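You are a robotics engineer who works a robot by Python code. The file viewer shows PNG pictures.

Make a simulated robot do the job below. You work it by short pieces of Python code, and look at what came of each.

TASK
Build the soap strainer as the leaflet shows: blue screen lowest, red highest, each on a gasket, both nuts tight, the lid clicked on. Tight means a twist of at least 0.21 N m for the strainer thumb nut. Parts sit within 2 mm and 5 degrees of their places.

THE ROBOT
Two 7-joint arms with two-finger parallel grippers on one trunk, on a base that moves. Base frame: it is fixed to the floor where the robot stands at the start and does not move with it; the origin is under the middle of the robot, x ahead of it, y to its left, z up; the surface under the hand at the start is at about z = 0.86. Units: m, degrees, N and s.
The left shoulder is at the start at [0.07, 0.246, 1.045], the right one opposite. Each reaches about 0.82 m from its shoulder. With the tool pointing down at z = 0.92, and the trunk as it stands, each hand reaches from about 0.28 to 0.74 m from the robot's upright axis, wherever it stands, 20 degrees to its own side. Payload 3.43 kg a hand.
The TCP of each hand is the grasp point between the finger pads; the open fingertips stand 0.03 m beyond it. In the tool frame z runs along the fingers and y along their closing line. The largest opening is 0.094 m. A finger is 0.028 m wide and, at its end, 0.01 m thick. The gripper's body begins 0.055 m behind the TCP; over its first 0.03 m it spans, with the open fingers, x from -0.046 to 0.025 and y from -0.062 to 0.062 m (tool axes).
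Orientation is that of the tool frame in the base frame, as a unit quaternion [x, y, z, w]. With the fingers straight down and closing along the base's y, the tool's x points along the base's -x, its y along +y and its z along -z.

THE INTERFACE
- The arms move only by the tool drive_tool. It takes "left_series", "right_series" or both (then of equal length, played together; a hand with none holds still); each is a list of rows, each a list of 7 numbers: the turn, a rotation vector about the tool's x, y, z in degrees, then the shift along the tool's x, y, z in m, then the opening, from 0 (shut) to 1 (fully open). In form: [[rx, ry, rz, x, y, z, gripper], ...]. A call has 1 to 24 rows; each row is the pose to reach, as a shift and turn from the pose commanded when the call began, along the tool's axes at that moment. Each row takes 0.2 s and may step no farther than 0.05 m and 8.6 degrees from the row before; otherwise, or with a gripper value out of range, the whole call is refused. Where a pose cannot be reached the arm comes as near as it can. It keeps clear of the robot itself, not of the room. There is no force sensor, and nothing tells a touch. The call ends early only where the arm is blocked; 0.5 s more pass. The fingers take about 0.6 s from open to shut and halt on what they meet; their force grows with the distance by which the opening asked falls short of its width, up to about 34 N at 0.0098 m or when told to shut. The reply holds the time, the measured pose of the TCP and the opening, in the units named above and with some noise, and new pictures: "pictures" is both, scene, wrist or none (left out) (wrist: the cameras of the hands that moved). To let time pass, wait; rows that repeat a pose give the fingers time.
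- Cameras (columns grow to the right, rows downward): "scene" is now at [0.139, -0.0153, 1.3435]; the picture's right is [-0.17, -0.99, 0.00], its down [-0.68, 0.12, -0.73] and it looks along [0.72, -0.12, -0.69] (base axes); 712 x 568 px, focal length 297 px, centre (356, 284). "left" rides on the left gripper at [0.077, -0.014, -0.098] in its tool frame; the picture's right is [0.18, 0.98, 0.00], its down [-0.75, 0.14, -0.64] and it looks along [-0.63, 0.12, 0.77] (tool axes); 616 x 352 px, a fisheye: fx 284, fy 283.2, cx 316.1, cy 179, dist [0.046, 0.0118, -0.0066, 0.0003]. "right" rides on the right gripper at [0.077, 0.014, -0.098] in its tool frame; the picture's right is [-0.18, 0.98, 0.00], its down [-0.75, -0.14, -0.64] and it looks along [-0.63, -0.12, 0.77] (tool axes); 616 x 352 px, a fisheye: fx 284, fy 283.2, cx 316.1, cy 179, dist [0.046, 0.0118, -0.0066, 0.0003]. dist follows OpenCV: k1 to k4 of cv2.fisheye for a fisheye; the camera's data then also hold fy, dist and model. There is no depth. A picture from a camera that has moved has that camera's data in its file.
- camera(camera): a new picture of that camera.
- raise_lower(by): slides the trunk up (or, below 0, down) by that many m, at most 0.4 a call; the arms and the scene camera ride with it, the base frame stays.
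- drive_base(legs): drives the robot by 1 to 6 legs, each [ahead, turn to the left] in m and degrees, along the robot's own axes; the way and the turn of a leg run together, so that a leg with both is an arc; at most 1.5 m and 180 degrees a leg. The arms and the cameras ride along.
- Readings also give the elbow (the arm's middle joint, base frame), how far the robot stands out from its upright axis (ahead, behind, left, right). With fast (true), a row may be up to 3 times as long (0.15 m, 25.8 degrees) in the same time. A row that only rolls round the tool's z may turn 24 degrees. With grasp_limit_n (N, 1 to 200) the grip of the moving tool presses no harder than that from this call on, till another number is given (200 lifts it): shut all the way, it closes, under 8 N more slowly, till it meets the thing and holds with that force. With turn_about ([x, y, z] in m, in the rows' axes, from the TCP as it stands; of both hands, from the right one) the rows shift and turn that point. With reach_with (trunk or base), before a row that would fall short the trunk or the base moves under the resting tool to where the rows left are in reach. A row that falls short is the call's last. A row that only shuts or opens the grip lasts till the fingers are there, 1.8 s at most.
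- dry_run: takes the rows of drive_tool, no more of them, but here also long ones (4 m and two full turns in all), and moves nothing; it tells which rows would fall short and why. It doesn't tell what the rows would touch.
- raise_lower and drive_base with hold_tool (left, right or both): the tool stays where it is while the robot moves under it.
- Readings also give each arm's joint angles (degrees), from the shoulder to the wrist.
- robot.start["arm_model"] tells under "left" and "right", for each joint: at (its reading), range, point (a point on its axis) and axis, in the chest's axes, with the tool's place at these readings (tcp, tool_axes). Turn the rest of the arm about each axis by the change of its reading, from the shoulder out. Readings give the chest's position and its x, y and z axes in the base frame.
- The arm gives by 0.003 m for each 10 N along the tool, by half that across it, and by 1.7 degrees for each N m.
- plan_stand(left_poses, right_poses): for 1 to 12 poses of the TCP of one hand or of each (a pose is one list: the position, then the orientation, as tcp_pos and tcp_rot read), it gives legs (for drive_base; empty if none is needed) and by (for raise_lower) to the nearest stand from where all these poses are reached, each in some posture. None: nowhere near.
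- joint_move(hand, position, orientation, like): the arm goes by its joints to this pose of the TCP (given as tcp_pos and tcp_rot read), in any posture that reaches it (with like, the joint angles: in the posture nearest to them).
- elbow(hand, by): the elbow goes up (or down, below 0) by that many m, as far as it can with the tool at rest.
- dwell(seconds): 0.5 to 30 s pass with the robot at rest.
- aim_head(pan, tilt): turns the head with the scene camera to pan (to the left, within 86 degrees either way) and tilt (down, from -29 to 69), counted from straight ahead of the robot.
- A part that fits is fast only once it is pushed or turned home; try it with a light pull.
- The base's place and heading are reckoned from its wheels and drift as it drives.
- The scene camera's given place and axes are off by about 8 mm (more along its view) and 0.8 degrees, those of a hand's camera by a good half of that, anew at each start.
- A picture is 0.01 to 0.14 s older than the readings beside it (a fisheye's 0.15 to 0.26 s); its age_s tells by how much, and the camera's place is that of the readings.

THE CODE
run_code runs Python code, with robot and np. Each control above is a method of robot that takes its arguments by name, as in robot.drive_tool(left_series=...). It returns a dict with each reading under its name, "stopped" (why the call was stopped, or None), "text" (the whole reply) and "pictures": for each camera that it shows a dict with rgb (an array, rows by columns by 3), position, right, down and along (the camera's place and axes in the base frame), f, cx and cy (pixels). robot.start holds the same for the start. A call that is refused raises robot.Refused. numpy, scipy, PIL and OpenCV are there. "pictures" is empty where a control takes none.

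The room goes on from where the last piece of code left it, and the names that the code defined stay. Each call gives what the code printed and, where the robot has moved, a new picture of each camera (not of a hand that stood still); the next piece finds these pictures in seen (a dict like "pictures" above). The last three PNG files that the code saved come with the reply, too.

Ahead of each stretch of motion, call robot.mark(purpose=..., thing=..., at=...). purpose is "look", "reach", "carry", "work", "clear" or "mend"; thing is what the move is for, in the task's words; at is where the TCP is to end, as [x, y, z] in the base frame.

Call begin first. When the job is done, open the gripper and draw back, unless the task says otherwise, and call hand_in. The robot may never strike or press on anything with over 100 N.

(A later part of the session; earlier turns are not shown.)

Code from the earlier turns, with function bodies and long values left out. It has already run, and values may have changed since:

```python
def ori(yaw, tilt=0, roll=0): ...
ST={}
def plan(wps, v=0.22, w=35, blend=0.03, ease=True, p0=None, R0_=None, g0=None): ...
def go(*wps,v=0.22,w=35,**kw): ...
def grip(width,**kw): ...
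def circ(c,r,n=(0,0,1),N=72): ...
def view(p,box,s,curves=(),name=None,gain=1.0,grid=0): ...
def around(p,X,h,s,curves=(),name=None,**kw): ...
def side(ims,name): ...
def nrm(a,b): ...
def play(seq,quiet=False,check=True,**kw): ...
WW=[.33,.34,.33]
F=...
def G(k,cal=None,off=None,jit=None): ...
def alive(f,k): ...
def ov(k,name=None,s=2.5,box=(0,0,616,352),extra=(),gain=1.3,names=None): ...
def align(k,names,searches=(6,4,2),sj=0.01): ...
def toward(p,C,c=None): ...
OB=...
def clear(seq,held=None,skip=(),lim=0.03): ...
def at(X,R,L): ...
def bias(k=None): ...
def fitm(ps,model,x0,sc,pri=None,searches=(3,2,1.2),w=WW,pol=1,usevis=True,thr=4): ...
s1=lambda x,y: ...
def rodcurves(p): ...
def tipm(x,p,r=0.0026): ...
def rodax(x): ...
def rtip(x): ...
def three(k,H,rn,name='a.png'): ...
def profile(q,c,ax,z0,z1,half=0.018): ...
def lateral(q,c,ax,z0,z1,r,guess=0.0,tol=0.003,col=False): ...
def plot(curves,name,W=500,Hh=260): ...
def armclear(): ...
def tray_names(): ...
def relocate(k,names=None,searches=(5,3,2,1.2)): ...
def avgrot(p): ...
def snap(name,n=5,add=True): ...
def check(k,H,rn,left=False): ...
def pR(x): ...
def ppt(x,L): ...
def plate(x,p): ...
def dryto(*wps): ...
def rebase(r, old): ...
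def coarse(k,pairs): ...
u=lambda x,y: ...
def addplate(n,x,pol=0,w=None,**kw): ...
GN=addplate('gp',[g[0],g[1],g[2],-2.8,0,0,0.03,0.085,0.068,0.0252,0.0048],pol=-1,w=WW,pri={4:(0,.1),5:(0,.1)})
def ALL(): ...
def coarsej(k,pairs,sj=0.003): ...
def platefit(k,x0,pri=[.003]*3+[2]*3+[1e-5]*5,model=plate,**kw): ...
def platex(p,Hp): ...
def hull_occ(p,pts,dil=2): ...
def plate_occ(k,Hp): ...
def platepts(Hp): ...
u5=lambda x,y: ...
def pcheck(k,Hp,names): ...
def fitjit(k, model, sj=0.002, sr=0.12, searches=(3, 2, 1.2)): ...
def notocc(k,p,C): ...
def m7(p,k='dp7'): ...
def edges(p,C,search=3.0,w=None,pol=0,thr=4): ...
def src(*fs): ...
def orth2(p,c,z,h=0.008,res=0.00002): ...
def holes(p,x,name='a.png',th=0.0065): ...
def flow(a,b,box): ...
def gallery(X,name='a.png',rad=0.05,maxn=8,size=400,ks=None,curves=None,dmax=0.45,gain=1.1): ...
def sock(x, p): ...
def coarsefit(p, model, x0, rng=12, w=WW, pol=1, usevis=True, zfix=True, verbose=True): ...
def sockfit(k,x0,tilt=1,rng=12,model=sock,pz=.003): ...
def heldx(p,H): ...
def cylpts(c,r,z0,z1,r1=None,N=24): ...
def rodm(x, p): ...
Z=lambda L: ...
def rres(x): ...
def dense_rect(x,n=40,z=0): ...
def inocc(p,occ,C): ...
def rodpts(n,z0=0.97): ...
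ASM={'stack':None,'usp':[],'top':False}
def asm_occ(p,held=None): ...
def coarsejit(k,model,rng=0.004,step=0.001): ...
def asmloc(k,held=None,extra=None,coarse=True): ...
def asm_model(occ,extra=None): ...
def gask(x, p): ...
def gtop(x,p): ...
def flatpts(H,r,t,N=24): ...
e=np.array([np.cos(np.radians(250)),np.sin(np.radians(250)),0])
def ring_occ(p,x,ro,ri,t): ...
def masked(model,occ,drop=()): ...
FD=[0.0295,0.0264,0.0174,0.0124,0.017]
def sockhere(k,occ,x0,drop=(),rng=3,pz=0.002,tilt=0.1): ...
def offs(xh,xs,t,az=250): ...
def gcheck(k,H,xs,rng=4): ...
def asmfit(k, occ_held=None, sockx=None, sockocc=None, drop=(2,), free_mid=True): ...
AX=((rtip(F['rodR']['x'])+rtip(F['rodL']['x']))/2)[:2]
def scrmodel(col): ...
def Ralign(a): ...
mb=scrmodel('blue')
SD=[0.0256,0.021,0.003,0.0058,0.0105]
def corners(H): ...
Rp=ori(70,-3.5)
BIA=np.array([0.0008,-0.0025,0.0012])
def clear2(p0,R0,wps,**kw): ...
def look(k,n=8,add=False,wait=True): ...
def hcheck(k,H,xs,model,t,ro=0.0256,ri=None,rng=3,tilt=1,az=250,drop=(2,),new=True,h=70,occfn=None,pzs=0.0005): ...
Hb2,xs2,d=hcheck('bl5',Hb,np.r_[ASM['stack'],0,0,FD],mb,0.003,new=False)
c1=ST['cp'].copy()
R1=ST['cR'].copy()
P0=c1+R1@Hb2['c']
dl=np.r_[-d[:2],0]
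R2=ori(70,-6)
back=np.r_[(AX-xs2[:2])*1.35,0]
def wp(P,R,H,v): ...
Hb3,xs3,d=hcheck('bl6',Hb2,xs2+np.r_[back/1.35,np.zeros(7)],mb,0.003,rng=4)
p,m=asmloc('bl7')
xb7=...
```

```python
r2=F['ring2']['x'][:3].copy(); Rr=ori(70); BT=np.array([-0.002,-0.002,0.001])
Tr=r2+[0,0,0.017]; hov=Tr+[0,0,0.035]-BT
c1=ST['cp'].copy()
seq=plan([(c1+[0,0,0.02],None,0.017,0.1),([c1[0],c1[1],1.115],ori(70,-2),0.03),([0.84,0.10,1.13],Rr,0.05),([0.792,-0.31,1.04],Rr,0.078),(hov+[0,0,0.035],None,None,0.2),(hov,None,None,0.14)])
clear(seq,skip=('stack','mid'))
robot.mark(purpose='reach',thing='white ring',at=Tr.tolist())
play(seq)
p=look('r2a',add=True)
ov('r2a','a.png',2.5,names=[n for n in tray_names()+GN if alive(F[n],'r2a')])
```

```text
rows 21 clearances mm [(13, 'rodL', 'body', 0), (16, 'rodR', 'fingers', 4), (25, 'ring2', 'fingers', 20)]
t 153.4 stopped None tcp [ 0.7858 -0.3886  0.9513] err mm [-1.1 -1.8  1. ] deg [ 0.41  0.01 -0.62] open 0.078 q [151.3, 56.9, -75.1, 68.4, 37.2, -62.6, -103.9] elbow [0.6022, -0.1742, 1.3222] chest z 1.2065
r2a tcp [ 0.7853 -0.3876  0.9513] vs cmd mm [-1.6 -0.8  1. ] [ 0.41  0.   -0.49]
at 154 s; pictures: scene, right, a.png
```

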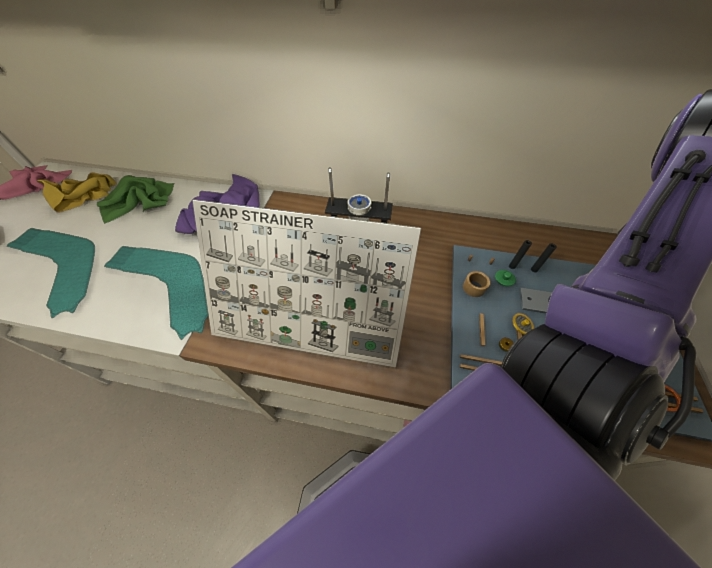

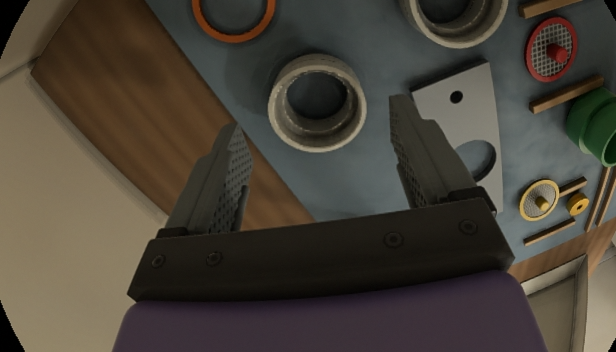

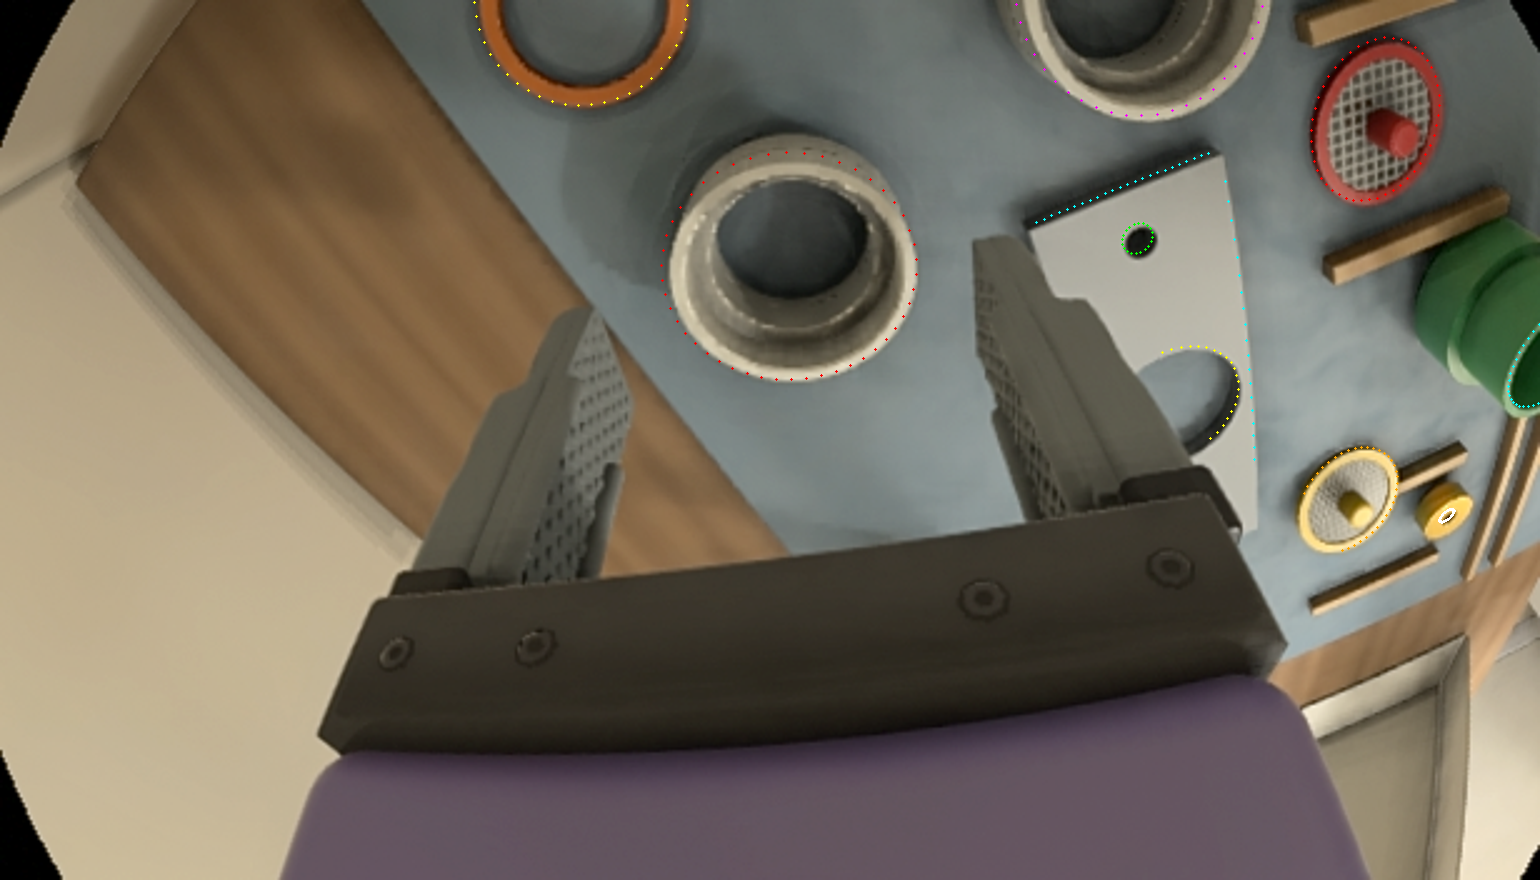

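```python
align('r2a',GN+['red','hop','nut1','yel'],searches=(4,3,2,1.2),sj=0.002); p=G('r2a')
def ringm(x,p):
    out=sock(x,p); n=nrm(x[3],x[4]); B=circ(np.array(x[:3])-n*x[10],x[7],n,48)
    out[3]=(out[3][0],out[3][1],dict(w=WW,pol=-1)); out[2]=(out[2][0],toward(p,out[2][0])>0.3,dict(w=WW,pol=1))
    return out+[(B,toward(p,B)<-0.3,dict(w=WW,pol=1))]
x=coarsefit(p,ringm,np.r_[r2,0,0,0.0295,0.0264,0.021,0.0124,0.0235,0.0283],5)
xr=fitm([p,G('bl2')],ringm,x,[1e-3]*3+[1,1]+[1e-3]*6,pri=[.003,.003,.002,.05,.05,1e-4,1e-4,.002,.0005,.003,.003])
side([around(p,xr[:3]-[0,0,.01],65,6,[c[m] for c,m,_ in ringm(xr,p) if m.sum()>1],gain=1.2),around(G('bl2'),xr[:3]-[0,0,.01],30,13,[c[m] for c,m,_ in ringm(xr,G('bl2')) if m.sum()>1],gain=1.2)],'a.png'); print(bias('r2a'))
```

```text
align r2a [ 0.6 -1.5 -0.3] [('gp', 40, 0.11), ('gpB', 22, 0.1), ('gpR', 21, 0.31), ('red', 49, 0.18), ('hop', 16, 0.12), ('nut1', 49, 0.37), ('yel', 35, 0.43)]
coarse px [-0.5  0. ] mm [ 0.3 -0.2  0. ] score 160.0
fit [ 0.7852 -0.3889  0.8994 -0.0059  0.0062  0.0295  0.0263  0.0208  0.0126  0.0231  0.0283] sd [0.0001 0.0001 0.0001 0.0488 0.0488 0.     0.0001 0.0001 0.0004 0.0002 0.0004] n 315 med 0.21 inl 0.76
[-0.0011 -0.0022  0.0007]
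at 154 s; pictures: a.png
```

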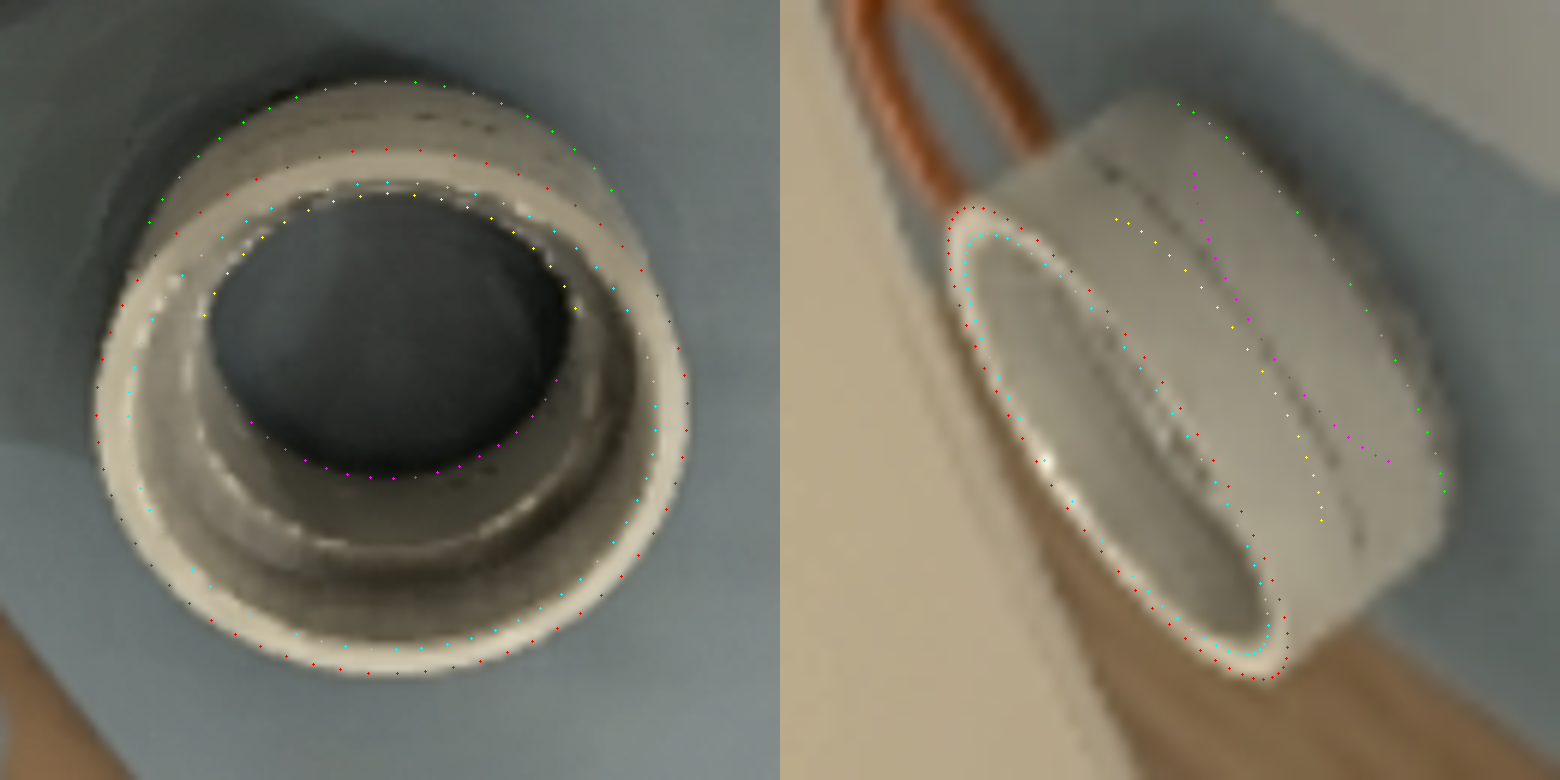

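```python
RD=[0.0295,0.0263,0.0208,0.0125,0.0231,0.0285]
T=xr[:3]+[0,0,0.016]-bias('r2a')
seq=plan([(T,Rr,0.068,0.07)]); seq.append((T,Rr,0.0))
play(seq,grasp_limit_n=18)
p=look('r2b')
Hr,xr2=sockfit('r2b',np.r_[xr[:5],RD],tilt=0.5,model=ringm,rng=6)
around(p,xr2[:3],80,5,[c[m] for c,m,_ in ringm(xr2,p) if m.sum()>1],'a.png',gain=1.2)
```

```text
t 156.1 stopped None tcp [ 0.7829 -0.3873  0.9157] err mm [-3.4 -0.6  1.1] deg [ 0.19  0.13 -0.36] open 0.0585 q [148.8, 60.8, -71.3, 67.3, 34.9, -58.5, -104.7] elbow [0.6041, -0.1845, 1.3002] chest z 1.2065
r2b tcp [ 0.7835 -0.3866  0.9151] vs cmd mm [-2.8  0.1  0.5] [ 0.3   0.1  -0.43]
coarse px [4.5 0.5] mm [-1.7  1.4  0. ] score 124.9
fit [ 0.7832 -0.3878  0.9002  0.0287  0.1697  0.0295  0.0263  0.0208  0.0125  0.0231  0.0285] sd [0.0001 0.0001 0.0002 0.1949 0.1738 0.     0.     0.     0.     0.     0.    ] n 139 med 0.13 inl 0.81
in tool [ 0.0013 -0.0002  0.015 ] [-0.0071  0.0034 -1.    ]
at 157 s; pictures: scene, right, a.png
```

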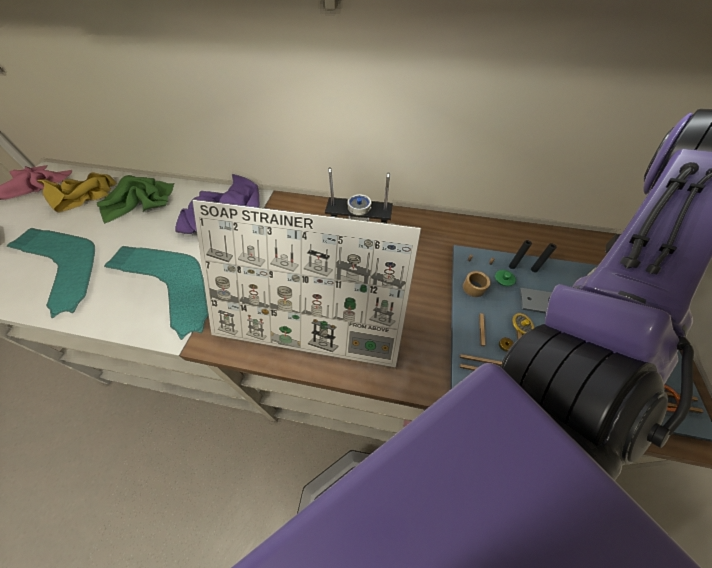

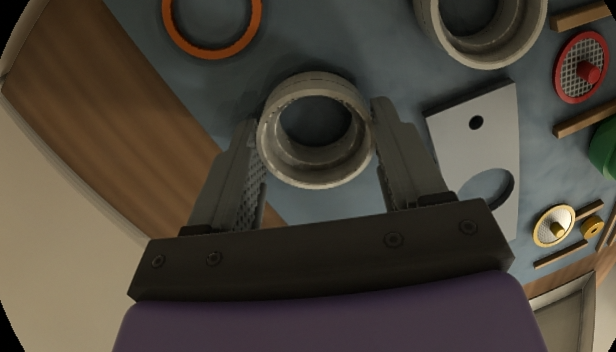

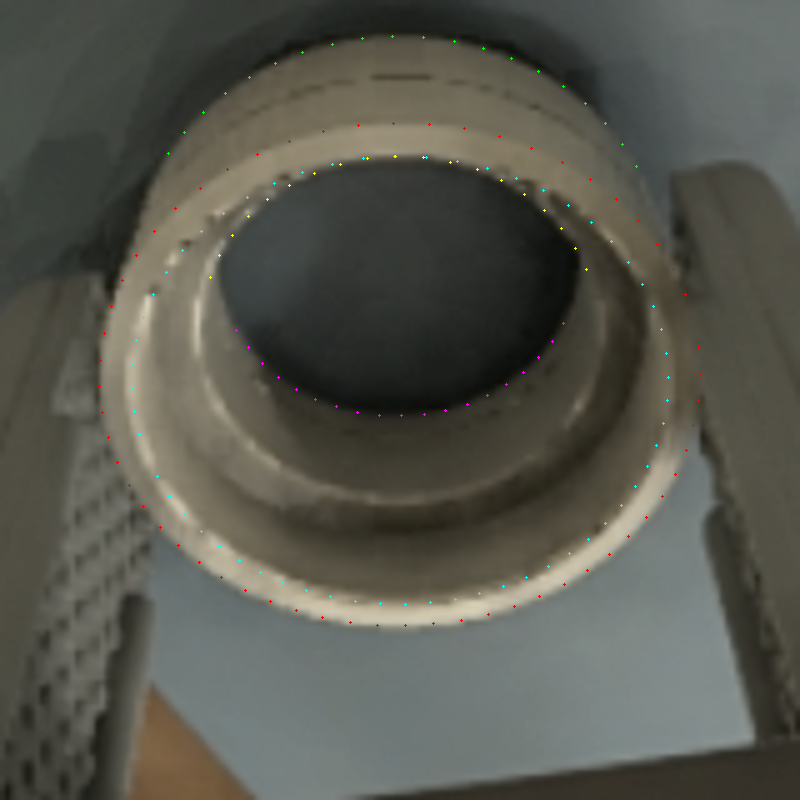

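```python
F['ring2']['t1']='r2a'; OB.pop('ring2')
HELD=np.r_[cylpts(Hr['c'],0.0297,Hr['c'][2],Hr['c'][2]+0.0231),cylpts(Hr['c'],0.0256,Hr['c'][2]+0.0231,Hr['c'][2]+0.0285)]
Rp=ori(70,-4); BIA=np.array([0.0014,-0.0021,0.0012]); bot=lambda H,t:H['c']-H['n']*t
hov=at(ASM['stack']+[0,0,0.012]+0.0015*e,Rp,bot(Hr,0.0285))-BIA
c1=ST['cp'].copy()
seq=plan([(c1+[0,0.0,0.03],None,None,0.1),([0.79,-0.31,1.04],None,None),([0.81,0.05,1.125],None,None),([0.835,0.185,1.14],Rp,None),([hov[0]-0.003,hov[1],1.125],None,None,0.18),(hov+[0,0,0.035],None,None,0.15),(hov,None,None,0.1)])
clear(seq,held=HELD,skip=('mat',))
robot.mark(purpose='carry',thing='white ring',at=(hov+[0,0,-0.017]).tolist())
play(seq)
def body_occ(ro,t): return lambda p,x:hull_occ(p,np.r_[circ(x[:3],ro,nrm(x[3],x[4])),circ(np.array(x[:3])-nrm(x[3],x[4])*t,ro,nrm(x[3],x[4]))],3)
ringheld=lambda x,p:ringm(x,p)[:2]
Hr2,xs2,d=hcheck('r2c',Hr,np.r_[ASM['stack'],0,0,FD],ringheld,0.0285,tilt=0.3,occfn=body_occ(0.0297,0.0245),h=85)
```

```text
Traceback (most recent call last):
  File "code141", line 3, in <module>
    Rp=ori(70,-4); BIA=np.array([0.0014,-0.0021,0.0012]); bot=lambda H,t:H['c']-H['n']*t
  File "code7", line 17, in ori
    return Rz(yaw)@RD@Rot.from_euler('y',-tilt,degrees=True).as_matrix()@Rot.from_euler('x',roll,degrees=True).as_matrix()
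           ~~~~~~~^~~
ValueError: matmul: Input operand 1 has a mismatch in its core dimension 0, with gufunc signature (n?,k),(k,m?)->(n?,m?) (size 6 is different from 3)
at 157 s; pictures: none, as the robot has not moved
```

```python
RGD=list(RD); RD=np.diag([-1.,1,-1])
print(ori(70).round(3),Rr.round(3))
import types
def gl(code): 
    s=set(i.argval for i in __import__('dis').get_instructions(code) if i.opname=='LOAD_GLOBAL')
    for c_ in code.co_consts:
        if isinstance(c_,types.CodeType): s|=gl(c_)
    return s
use={}
fs=[(n,v) for n,v in globals().items() if isinstance(v,types.FunctionType) and v.__globals__ is globals()]+[('OB:'+n,v) for n,v in OB.items()]+[('F:'+n,f[a]) for n,f in F.items() for a in('fn','mask') if a in f]
for n,v in fs:
    for g_ in gl(v.__code__):
        if g_ in globals() and not isinstance(globals()[g_],(types.FunctionType,types.ModuleType,type)): use.setdefault(g_,[]).append(n)
print({k:v[:4] for k,v in use.items()})
```

```text
[[-0.342 -0.94   0.   ]
 [-0.94   0.342  0.   ]
 [ 0.     0.    -1.   ]] [[-0.342 -0.94   0.   ]
 [-0.94   0.342  0.   ]
 [ 0.     0.    -1.   ]]
{'robot': ['grab', 'play', 'dry', 'dryto'], 'S0': ['sb', 'sa'], 'R0': ['rb', 'ra'], 'L0': ['lb', 'la'], 'q1': ['s1'], 'AM': ['fk'], 'RD': ['ori'], 'hi': ['ik'], 'lo': ['ik'], 'ST': ['upd', 'sync', 'show', 'plan'], 'V': ['snap', 'fres', 'G', 'alive'], 'MR': ['cor', '_prep'], 'Mt': ['cor', '_prep'], 'CAL': ['cor', 'G', 'BA'], 'FO': ['fres'], 'a': ['cb', 'rb2', 'ra2'], 'OFF': ['G', 'BA', 'anchor', 'SG'], 'JIT': ['G', 'BA', 'anchor', 'align'], 'F': ['ov', 'BA', 'anchor', 'par'], 'so_': ['fr'], 'TIES': ['BA'], 'b': ['ub'], 'c_': ['bb'], 'CAMB': ['handpts'], 'WRI': ['handpts'], 'BODY': ['handpts'], 'OB': ['clear', 'armclear'], 'KS': ['bias', 'rbias', '_snap', 'gcheck'],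 'SC': ['SG'], 'TR': ['tray_names', 'ALL'], 'SN': ['tray_names', 'ALL'], 'WW': ['plate', 'addplate', 'm7', 'sock'], 'DN': ['ALL'], 'LN': ['ALL'], 'BN': ['ALL'], 'GN': ['ALL'], 'Ps': ['rres'], 'o': ['rres'], 'Pc': ['rres'], 'p': ['rres'], 'Pt': ['rres'], 'Pf': ['rres'], 'ASM': ['asm_occ'], 'CEN': ['asm_occ'], 'WO': ['gask'], 'SC10': ['sockhere'], 'HELD': ['gcheck', 'hcheck'], 'COL': ['scrmodel'], 'AX': ['hcheck']}
at 157 s; pictures: none, as the robot has not moved
```

```python
Rp=ori(70,-4); BIA=np.array([0.0014,-0.0021,0.0012]); bot=lambda H,t:H['c']-H['n']*t
hov=at(ASM['stack']+[0,0,0.012]+0.0015*e,Rp,bot(Hr,0.0285))-BIA
c1=ST['cp'].copy()
seq=plan([(c1+[0,0.0,0.03],None,None,0.1),([0.79,-0.31,1.04],None,None),([0.81,0.05,1.125],None,None),([0.835,0.185,1.14],Rp,None),([hov[0]-0.003,hov[1],1.125],None,None,0.18),(hov+[0,0,0.035],None,None,0.15),(hov,None,None,0.1)])
cl=clear(seq,held=HELD,skip=('mat',)); assert all(c_[0]>=8 or c_[1] in('stack',) for c_ in cl)
robot.mark(purpose='carry',thing='white ring',at=(hov+[0,0,-0.017]).tolist())
play(seq)
def body_occ(ro,t): return lambda p,x:hull_occ(p,np.r_[circ(x[:3],ro,nrm(x[3],x[4])),circ(np.array(x[:3])-nrm(x[3],x[4])*t,ro,nrm(x[3],x[4]))],3)
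ringheld=lambda x,p:ringm(x,p)[:2]
Hr2,xs2,d=hcheck('r2c',Hr,np.r_[ASM['stack'],0,0,FD],ringheld,0.0285,tilt=0.3,occfn=body_occ(0.0297,0.0245),h=85)
```

```text
rows 23 clearances mm [(2, 'stack', 'held', 22), (17, 'stack', 'fingers', 22), (21, 'rodR', 'held', 16), (24, 'lamp', 'wrist', 16), (28, 'mid', 'held', 22)]
t 161.5 stopped None tcp [0.8714 0.2311 1.0439] err mm [ 2.1 -1.9  1.4] deg [ 0.13 -0.   -0.46] open 0.0585 q [119.3, -2.9, -33.4, 57.6, 53.9, -86.0, -28.5] elbow [0.5692, 0.1458, 1.3241] chest z 1.2051
r2c tcp [0.8709 0.232  1.0441] vs cmd mm [ 1.5 -1.1  1.6] [ 0.11  0.07 -0.35]
bias [ 2.2 -0.9  0.6] held [ 0.0013 -0.0002  0.0149] [-0.006   0.0026 -1.    ] socket [0.8702 0.2273 0.9884] off axis [-0.8 -2. ]
held bottom minus socket top mm: xyz [-0.1  0.7 11.4] lead -0.6 side -0.4
at 162 s; pictures: scene, right, a.png
```

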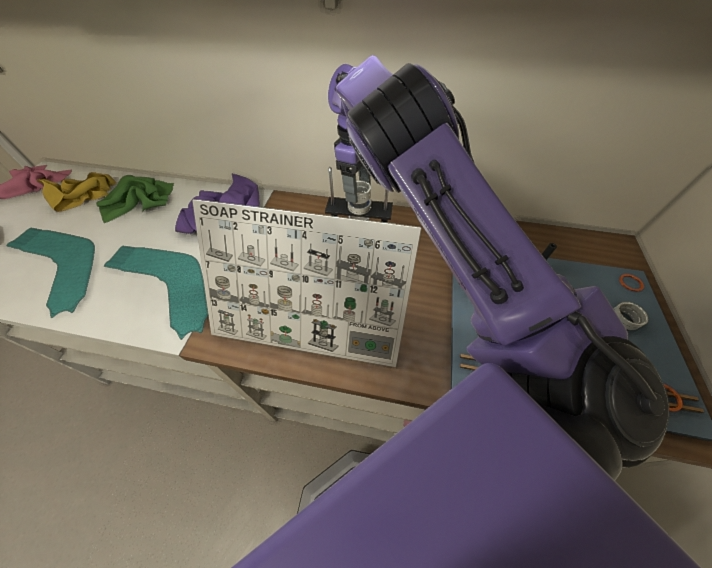

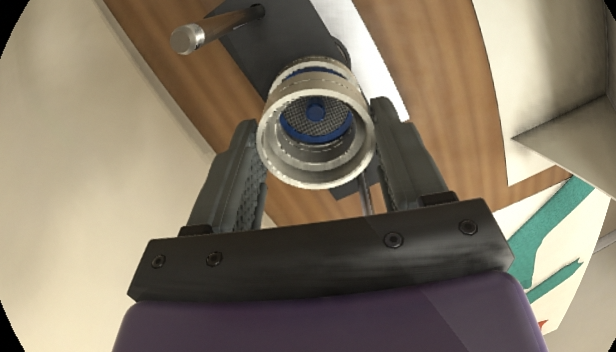

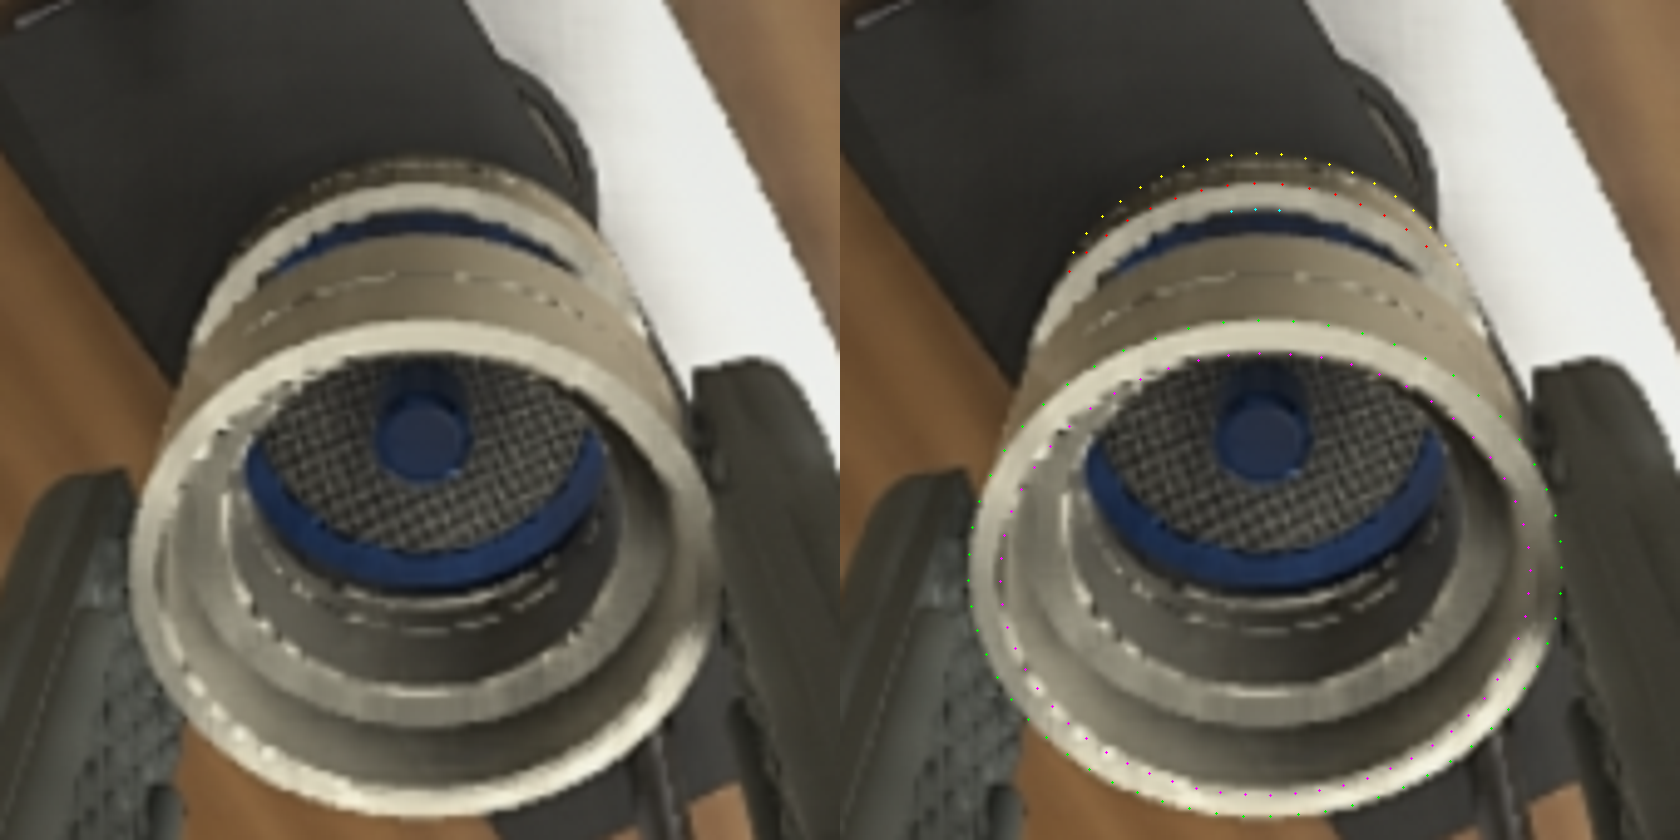

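```python
Hr2['n']=np.array([-0.004,0.002,-1.0]); HB=dict(c=bot(Hr2,0.0285))
c1=ST['cp'].copy(); R1=ST['cR'].copy(); P0=c1+R1@HB['c']; dl=np.r_[-d[:2]+[0,0.0002],0]
back=np.r_[(AX-[0.8701,0.2275])*1.35,0]; R2=ori(70,0)
go(wp(P0+dl+0.001*e+[0,0,-0.0095],R1,HB,0.03),wp(P0+dl-0.0004*e+[0,0,-0.0118],R1,HB,0.012),wp(P0+dl-0.0004*e+[0,0,-0.0148],ori(70,-1),HB,0.012),wp(P0+dl+back+[0,0,-0.0155],R2,HB,0.01),wp(P0+dl+back*0.85+[0,0,-0.017],R2,HB,0.01),w=10)
p=look('r2d'); p,m=asmloc('r2d',HELD)
Hr3,xr3=sockfit('r2d',heldx(p,Hr2),tilt=0.5,model=ringm,rng=3); print('ring',xr3[:5],'off axis',((xr3[:2]-AX)*1e3).round(1),'over funnel top',(xr3[2]-0.9884)*1e3)
around(p,xr3[:3]-[0,0,0.015],85,5,[c[m] for c,m,_ in ringm(xr3,p) if m.sum()>1]+[circ([*AX,0.9884],0.0295)],'a.png',gain=1.1)
```

```text
t 163.8 stopped None tcp [0.8693 0.2292 1.0286] err mm [-0.2 -2.5  2.9] deg [ 0.07 -0.09 -0.46] open 0.0585 q [119.9, -3.8, -34.3, 63.1, 56.6, -78.6, -35.6] elbow [0.5629, 0.1483, 1.3302] chest z 1.2051
r2d tcp [0.8697 0.2292 1.0291] vs cmd mm [ 0.2 -2.5  3.5] [ 0.32 -0.1  -0.44]
coarse jit mm [ 1. -1. -1.]
jit [ 0.001  -0.0006 -0.0011  0.1235  0.0947  0.0673] sd [0.0001 0.0001 0.0002 0.0572 0.0688 0.0884] [(42, 0.09), (12, 0.2), (32, 0.67), (49, 0.29), (11, 0.1)]
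true-cmd mm [ 1.1 -3.1  2.3]
coarse px [-0.5 -1. ] mm [-0.1 -0.6  0. ] score 122.7
fit [0.8703 0.2273 1.0133 0.0817 0.1672 0.0295 0.0263 0.0208 0.0125 0.0231 0.0285] sd [0.0001 0.0001 0.0003 0.2197 0.2725 0.     0.     0.     0.     0.     0.    ] n 120 med 0.22 inl 0.71
in tool [ 0.0014 -0.0002  0.0147] [-0.0088  0.0018 -1.    ]
ring [0.8703 0.2273 1.0133 0.0817 0.1672] off axis [-0.7 -2. ] over funnel top 24.90908893479449
at 164 s; pictures: scene, right, a.png
```

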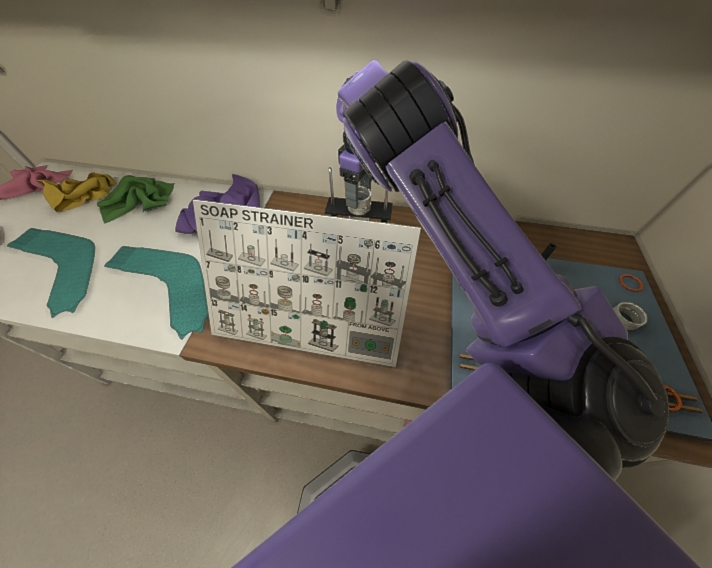

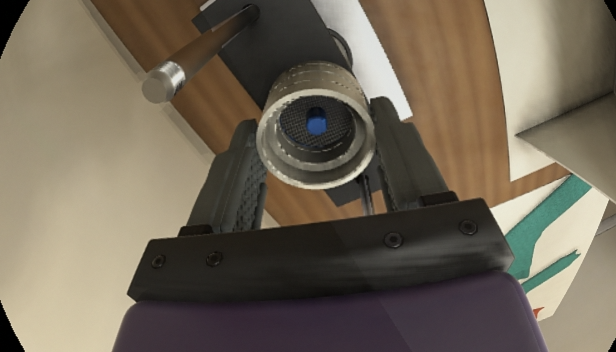

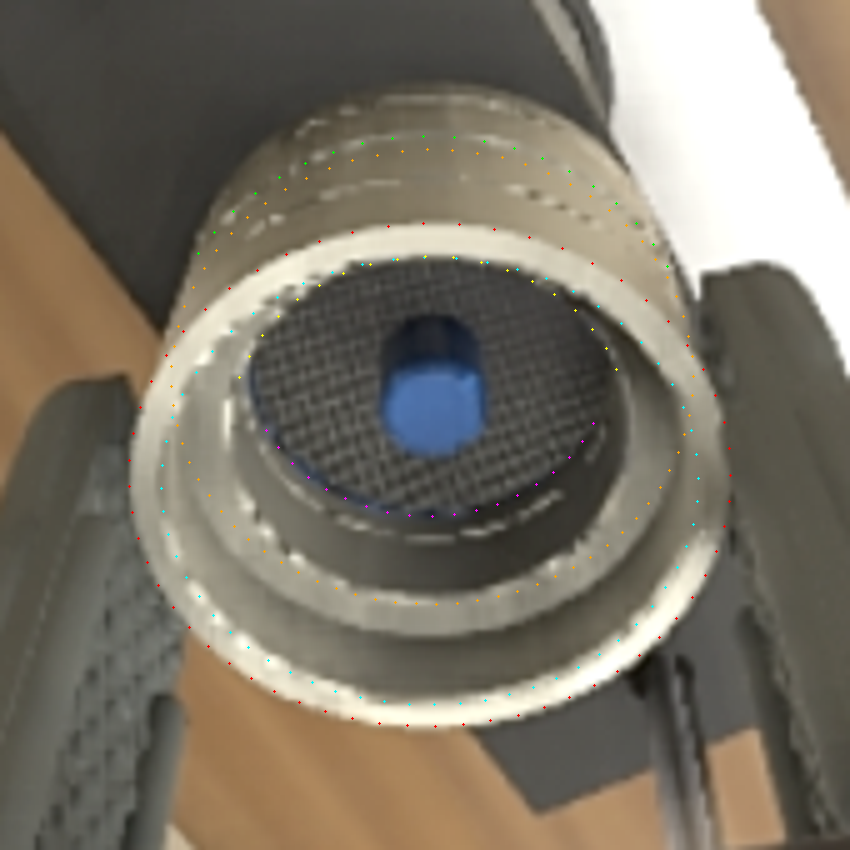

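```python
c1=ST['cp'].copy()
go((c1+[0,0,0.0028],None,None,0.015),(c1+[0.0008,0.0024,0.0028],None,None,0.01))
p=look('r2e'); p,m=asmloc('r2e',HELD)
Hr3,xr3=sockfit('r2e',heldx(p,Hr3),tilt=0.5,model=ringm,rng=3); print('ring',xr3[:5],'off axis',((xr3[:2]-AX)*1e3).round(1),'over funnel top',(xr3[2]-0.9884)*1e3)
_=asmfit('r2e',HELD)
Hx,xk=sockfit('r2e',np.r_[AX,0.9838,0,0,SD],tilt=0.1,model=masked(mb,np.zeros((352,616),bool),drop=(0,1,2,3)),rng=5,pz=0.0002); print('knob off axis',((xk[:2]-AX)*1e3).round(1))
low=lambda x,p:[(circ([x[0],x[1],0.9714],0.0295,N=60),toward(p,circ([x[0],x[1],0.9714],0.0295,N=60))>0.6,dict(w=WW,pol=-1))]
xl=fitm([G('r2e')],low,AX-[0.0003,0.001],[1e-3]*2); print('funnel foot off axis',((xl-AX)*1e3).round(1))
p=G('r2e'); around(p,xr3[:3]-[0,0,0.015],85,5,[c[m] for c,m,_ in ringm(xr3,p)+low(xl,p)+mb(xk,p)[4:] if m.sum()>1],'a.png',gain=1.1)
```

```text
t 165.2 stopped None tcp [0.8713 0.2316 1.0301] err mm [ 1.  -2.5  1.6] deg [ 0.07 -0.09 -0.46] open 0.0585 q [119.9, -3.8, -34.2, 62.6, 56.6, -79.0, -35.1] elbow [0.5629, 0.1483, 1.3302] chest z 1.2052
r2e tcp [0.8697 0.2321 1.029 ] vs cmd mm [-0.6 -2.   0.6] [ 0.29 -0.04 -0.4 ]
coarse jit mm [ 1. -1.  1.]
jit [ 0.0016 -0.0011 -0.0003  0.0931  0.0936 -0.027 ] sd [0.0001 0.0001 0.0002 0.0629 0.0699 0.0935] [(38, 0.17), (12, 0.19), (25, 0.69), (45, 0.28), (10, 0.15)]
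true-cmd mm [ 1.1 -3.1  0.2]
coarse px [-0.5 -1.5] mm [-0.2 -0.9  0. ] score 123.2
fit [0.871  0.2296 1.0141 0.1559 0.2464 0.0295 0.0263 0.0208 0.0125 0.0231 0.0285] sd [0.0001 0.0001 0.0003 0.2154 0.2754 0.     0.     0.     0.     0.     0.    ] n 116 med 0.2 inl 0.76
in tool [ 0.0014 -0.0002  0.0146] [-0.0096  0.0012 -1.    ]
ring [0.871  0.2296 1.0141 0.1559 0.2464] off axis [0.  0.3] over funnel top 25.66650231789014
r2e jit [ 1.6 -1.2  0. ] [ 0.    0.03 -0.04] med 0.2 | plate [ 0.871   0.2281  0.9703 -0.5354] off axis [-0.  -1.2] sd [0.2 0.2 0.4]
coarse px [1. 1.] mm [-0.2  0.9  0. ] score 37.2
fit [ 0.8713  0.2308  0.9838 -0.0011 -0.0003  0.0256  0.021   0.003   0.0058  0.0105] sd [0.0001 0.0002 0.0002 0.0999 0.1    0.     0.     0.     0.     0.    ] n 30 med 0.36 inl 0.6
in tool [ 0.0003 -0.      0.0453] [-0.0034  0.0007 -1.    ]
knob off axis [0.3 1.5]
fit [0.8705 0.2293] sd [0.0002 0.0002] n 13 med 0.2 inl 0.92
funnel foot off axis [-0.5 -0. ]
at 166 s; pictures: scene, right, a.png
```

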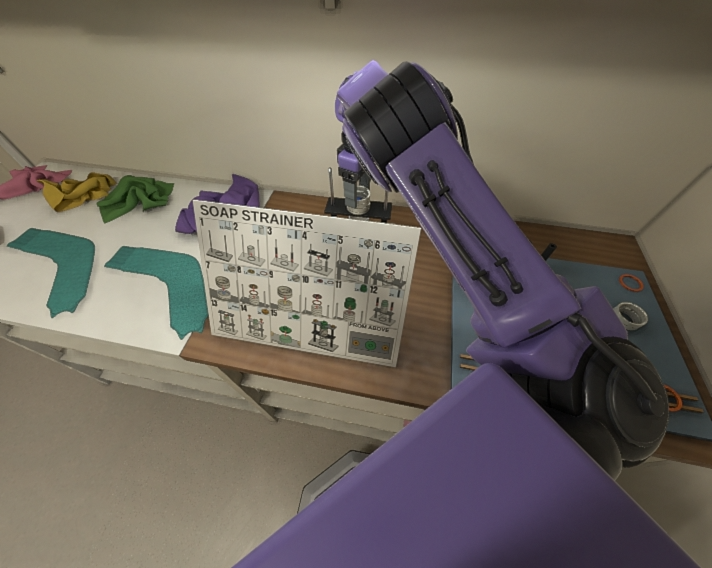

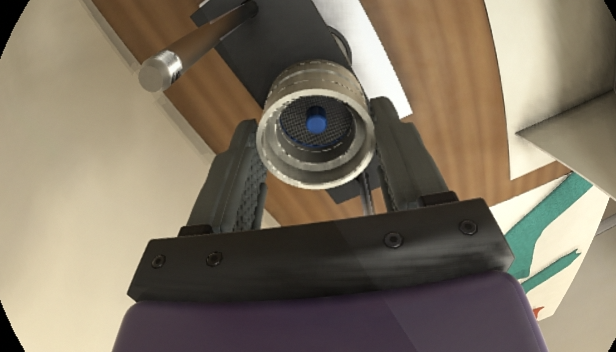

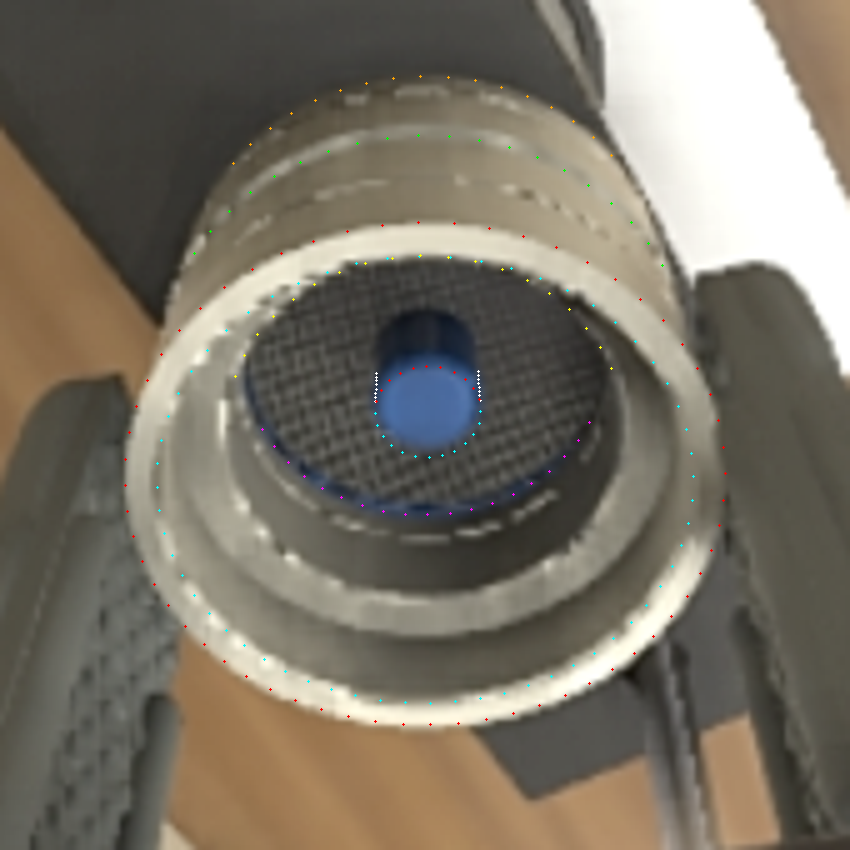

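```python
robot.mark(purpose='clear',thing='white ring',at=[0.87,0.234,1.12])
c1=ST['cp'].copy()
play([(c1+[0,0,-0.0012],ST['cR'],ST['g']),(c1+[0,0,-0.0012],ST['cR'],0.072/0.094)])
p=look('r2f'); p,m=asmloc('r2f',HELD)
Hx,xr4=sockfit('r2f',heldx(p,Hr3),tilt=1,model=ringm,rng=3); print('ring',xr4[:5],'off axis',((xr4[:2]-AX)*1e3).round(1),'over funnel top',(xr4[2]-0.9884)*1e3)
ASM['stack']=xr4[:3].copy(); ST['sz']=xr4[2]
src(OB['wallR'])
q=G('r2a'); view(q,(0,0,160,120),9,[np.linspace([0.8,-0.535,0.862],[0.985,-0.535,0.862],40),np.linspace([0.985,-0.535,0.862],[0.985,-0.2,0.862],40)],'a.png',gain=1.4)
q=G('bl0'); view(q,(0,0,160,330),4,[np.linspace([0.4,-0.535,0.862],[0.985,-0.535,0.862],60),np.linspace([0.985,-0.535,0.862],[0.985,-0.535,1.2],40)],'b.png',gain=1.3)
```

```text
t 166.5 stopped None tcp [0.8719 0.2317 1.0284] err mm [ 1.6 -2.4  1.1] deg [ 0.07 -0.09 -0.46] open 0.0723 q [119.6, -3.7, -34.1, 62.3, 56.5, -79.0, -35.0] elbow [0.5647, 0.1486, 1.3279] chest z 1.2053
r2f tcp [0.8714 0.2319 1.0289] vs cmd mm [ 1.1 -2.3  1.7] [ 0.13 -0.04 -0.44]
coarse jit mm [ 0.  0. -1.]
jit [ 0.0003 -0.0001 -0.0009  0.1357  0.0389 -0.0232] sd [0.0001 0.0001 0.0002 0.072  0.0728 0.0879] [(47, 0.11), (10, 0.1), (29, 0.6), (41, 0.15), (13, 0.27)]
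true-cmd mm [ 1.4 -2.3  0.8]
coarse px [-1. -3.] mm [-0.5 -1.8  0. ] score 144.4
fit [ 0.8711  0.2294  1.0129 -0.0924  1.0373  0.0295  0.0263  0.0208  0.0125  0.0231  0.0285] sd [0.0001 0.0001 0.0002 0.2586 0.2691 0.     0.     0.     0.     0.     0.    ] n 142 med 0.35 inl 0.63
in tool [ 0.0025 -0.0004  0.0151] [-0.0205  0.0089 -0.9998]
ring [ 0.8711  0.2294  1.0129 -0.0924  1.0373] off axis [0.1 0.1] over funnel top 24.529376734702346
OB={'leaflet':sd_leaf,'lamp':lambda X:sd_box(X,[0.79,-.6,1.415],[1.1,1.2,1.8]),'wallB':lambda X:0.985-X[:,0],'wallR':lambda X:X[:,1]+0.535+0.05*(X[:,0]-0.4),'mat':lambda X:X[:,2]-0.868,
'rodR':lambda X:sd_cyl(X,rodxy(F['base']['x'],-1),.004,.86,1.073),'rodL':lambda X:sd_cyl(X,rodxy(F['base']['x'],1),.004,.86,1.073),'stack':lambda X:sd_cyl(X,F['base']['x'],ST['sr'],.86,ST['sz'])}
at 167 s; pictures: scene, right, a.png, b.png
```

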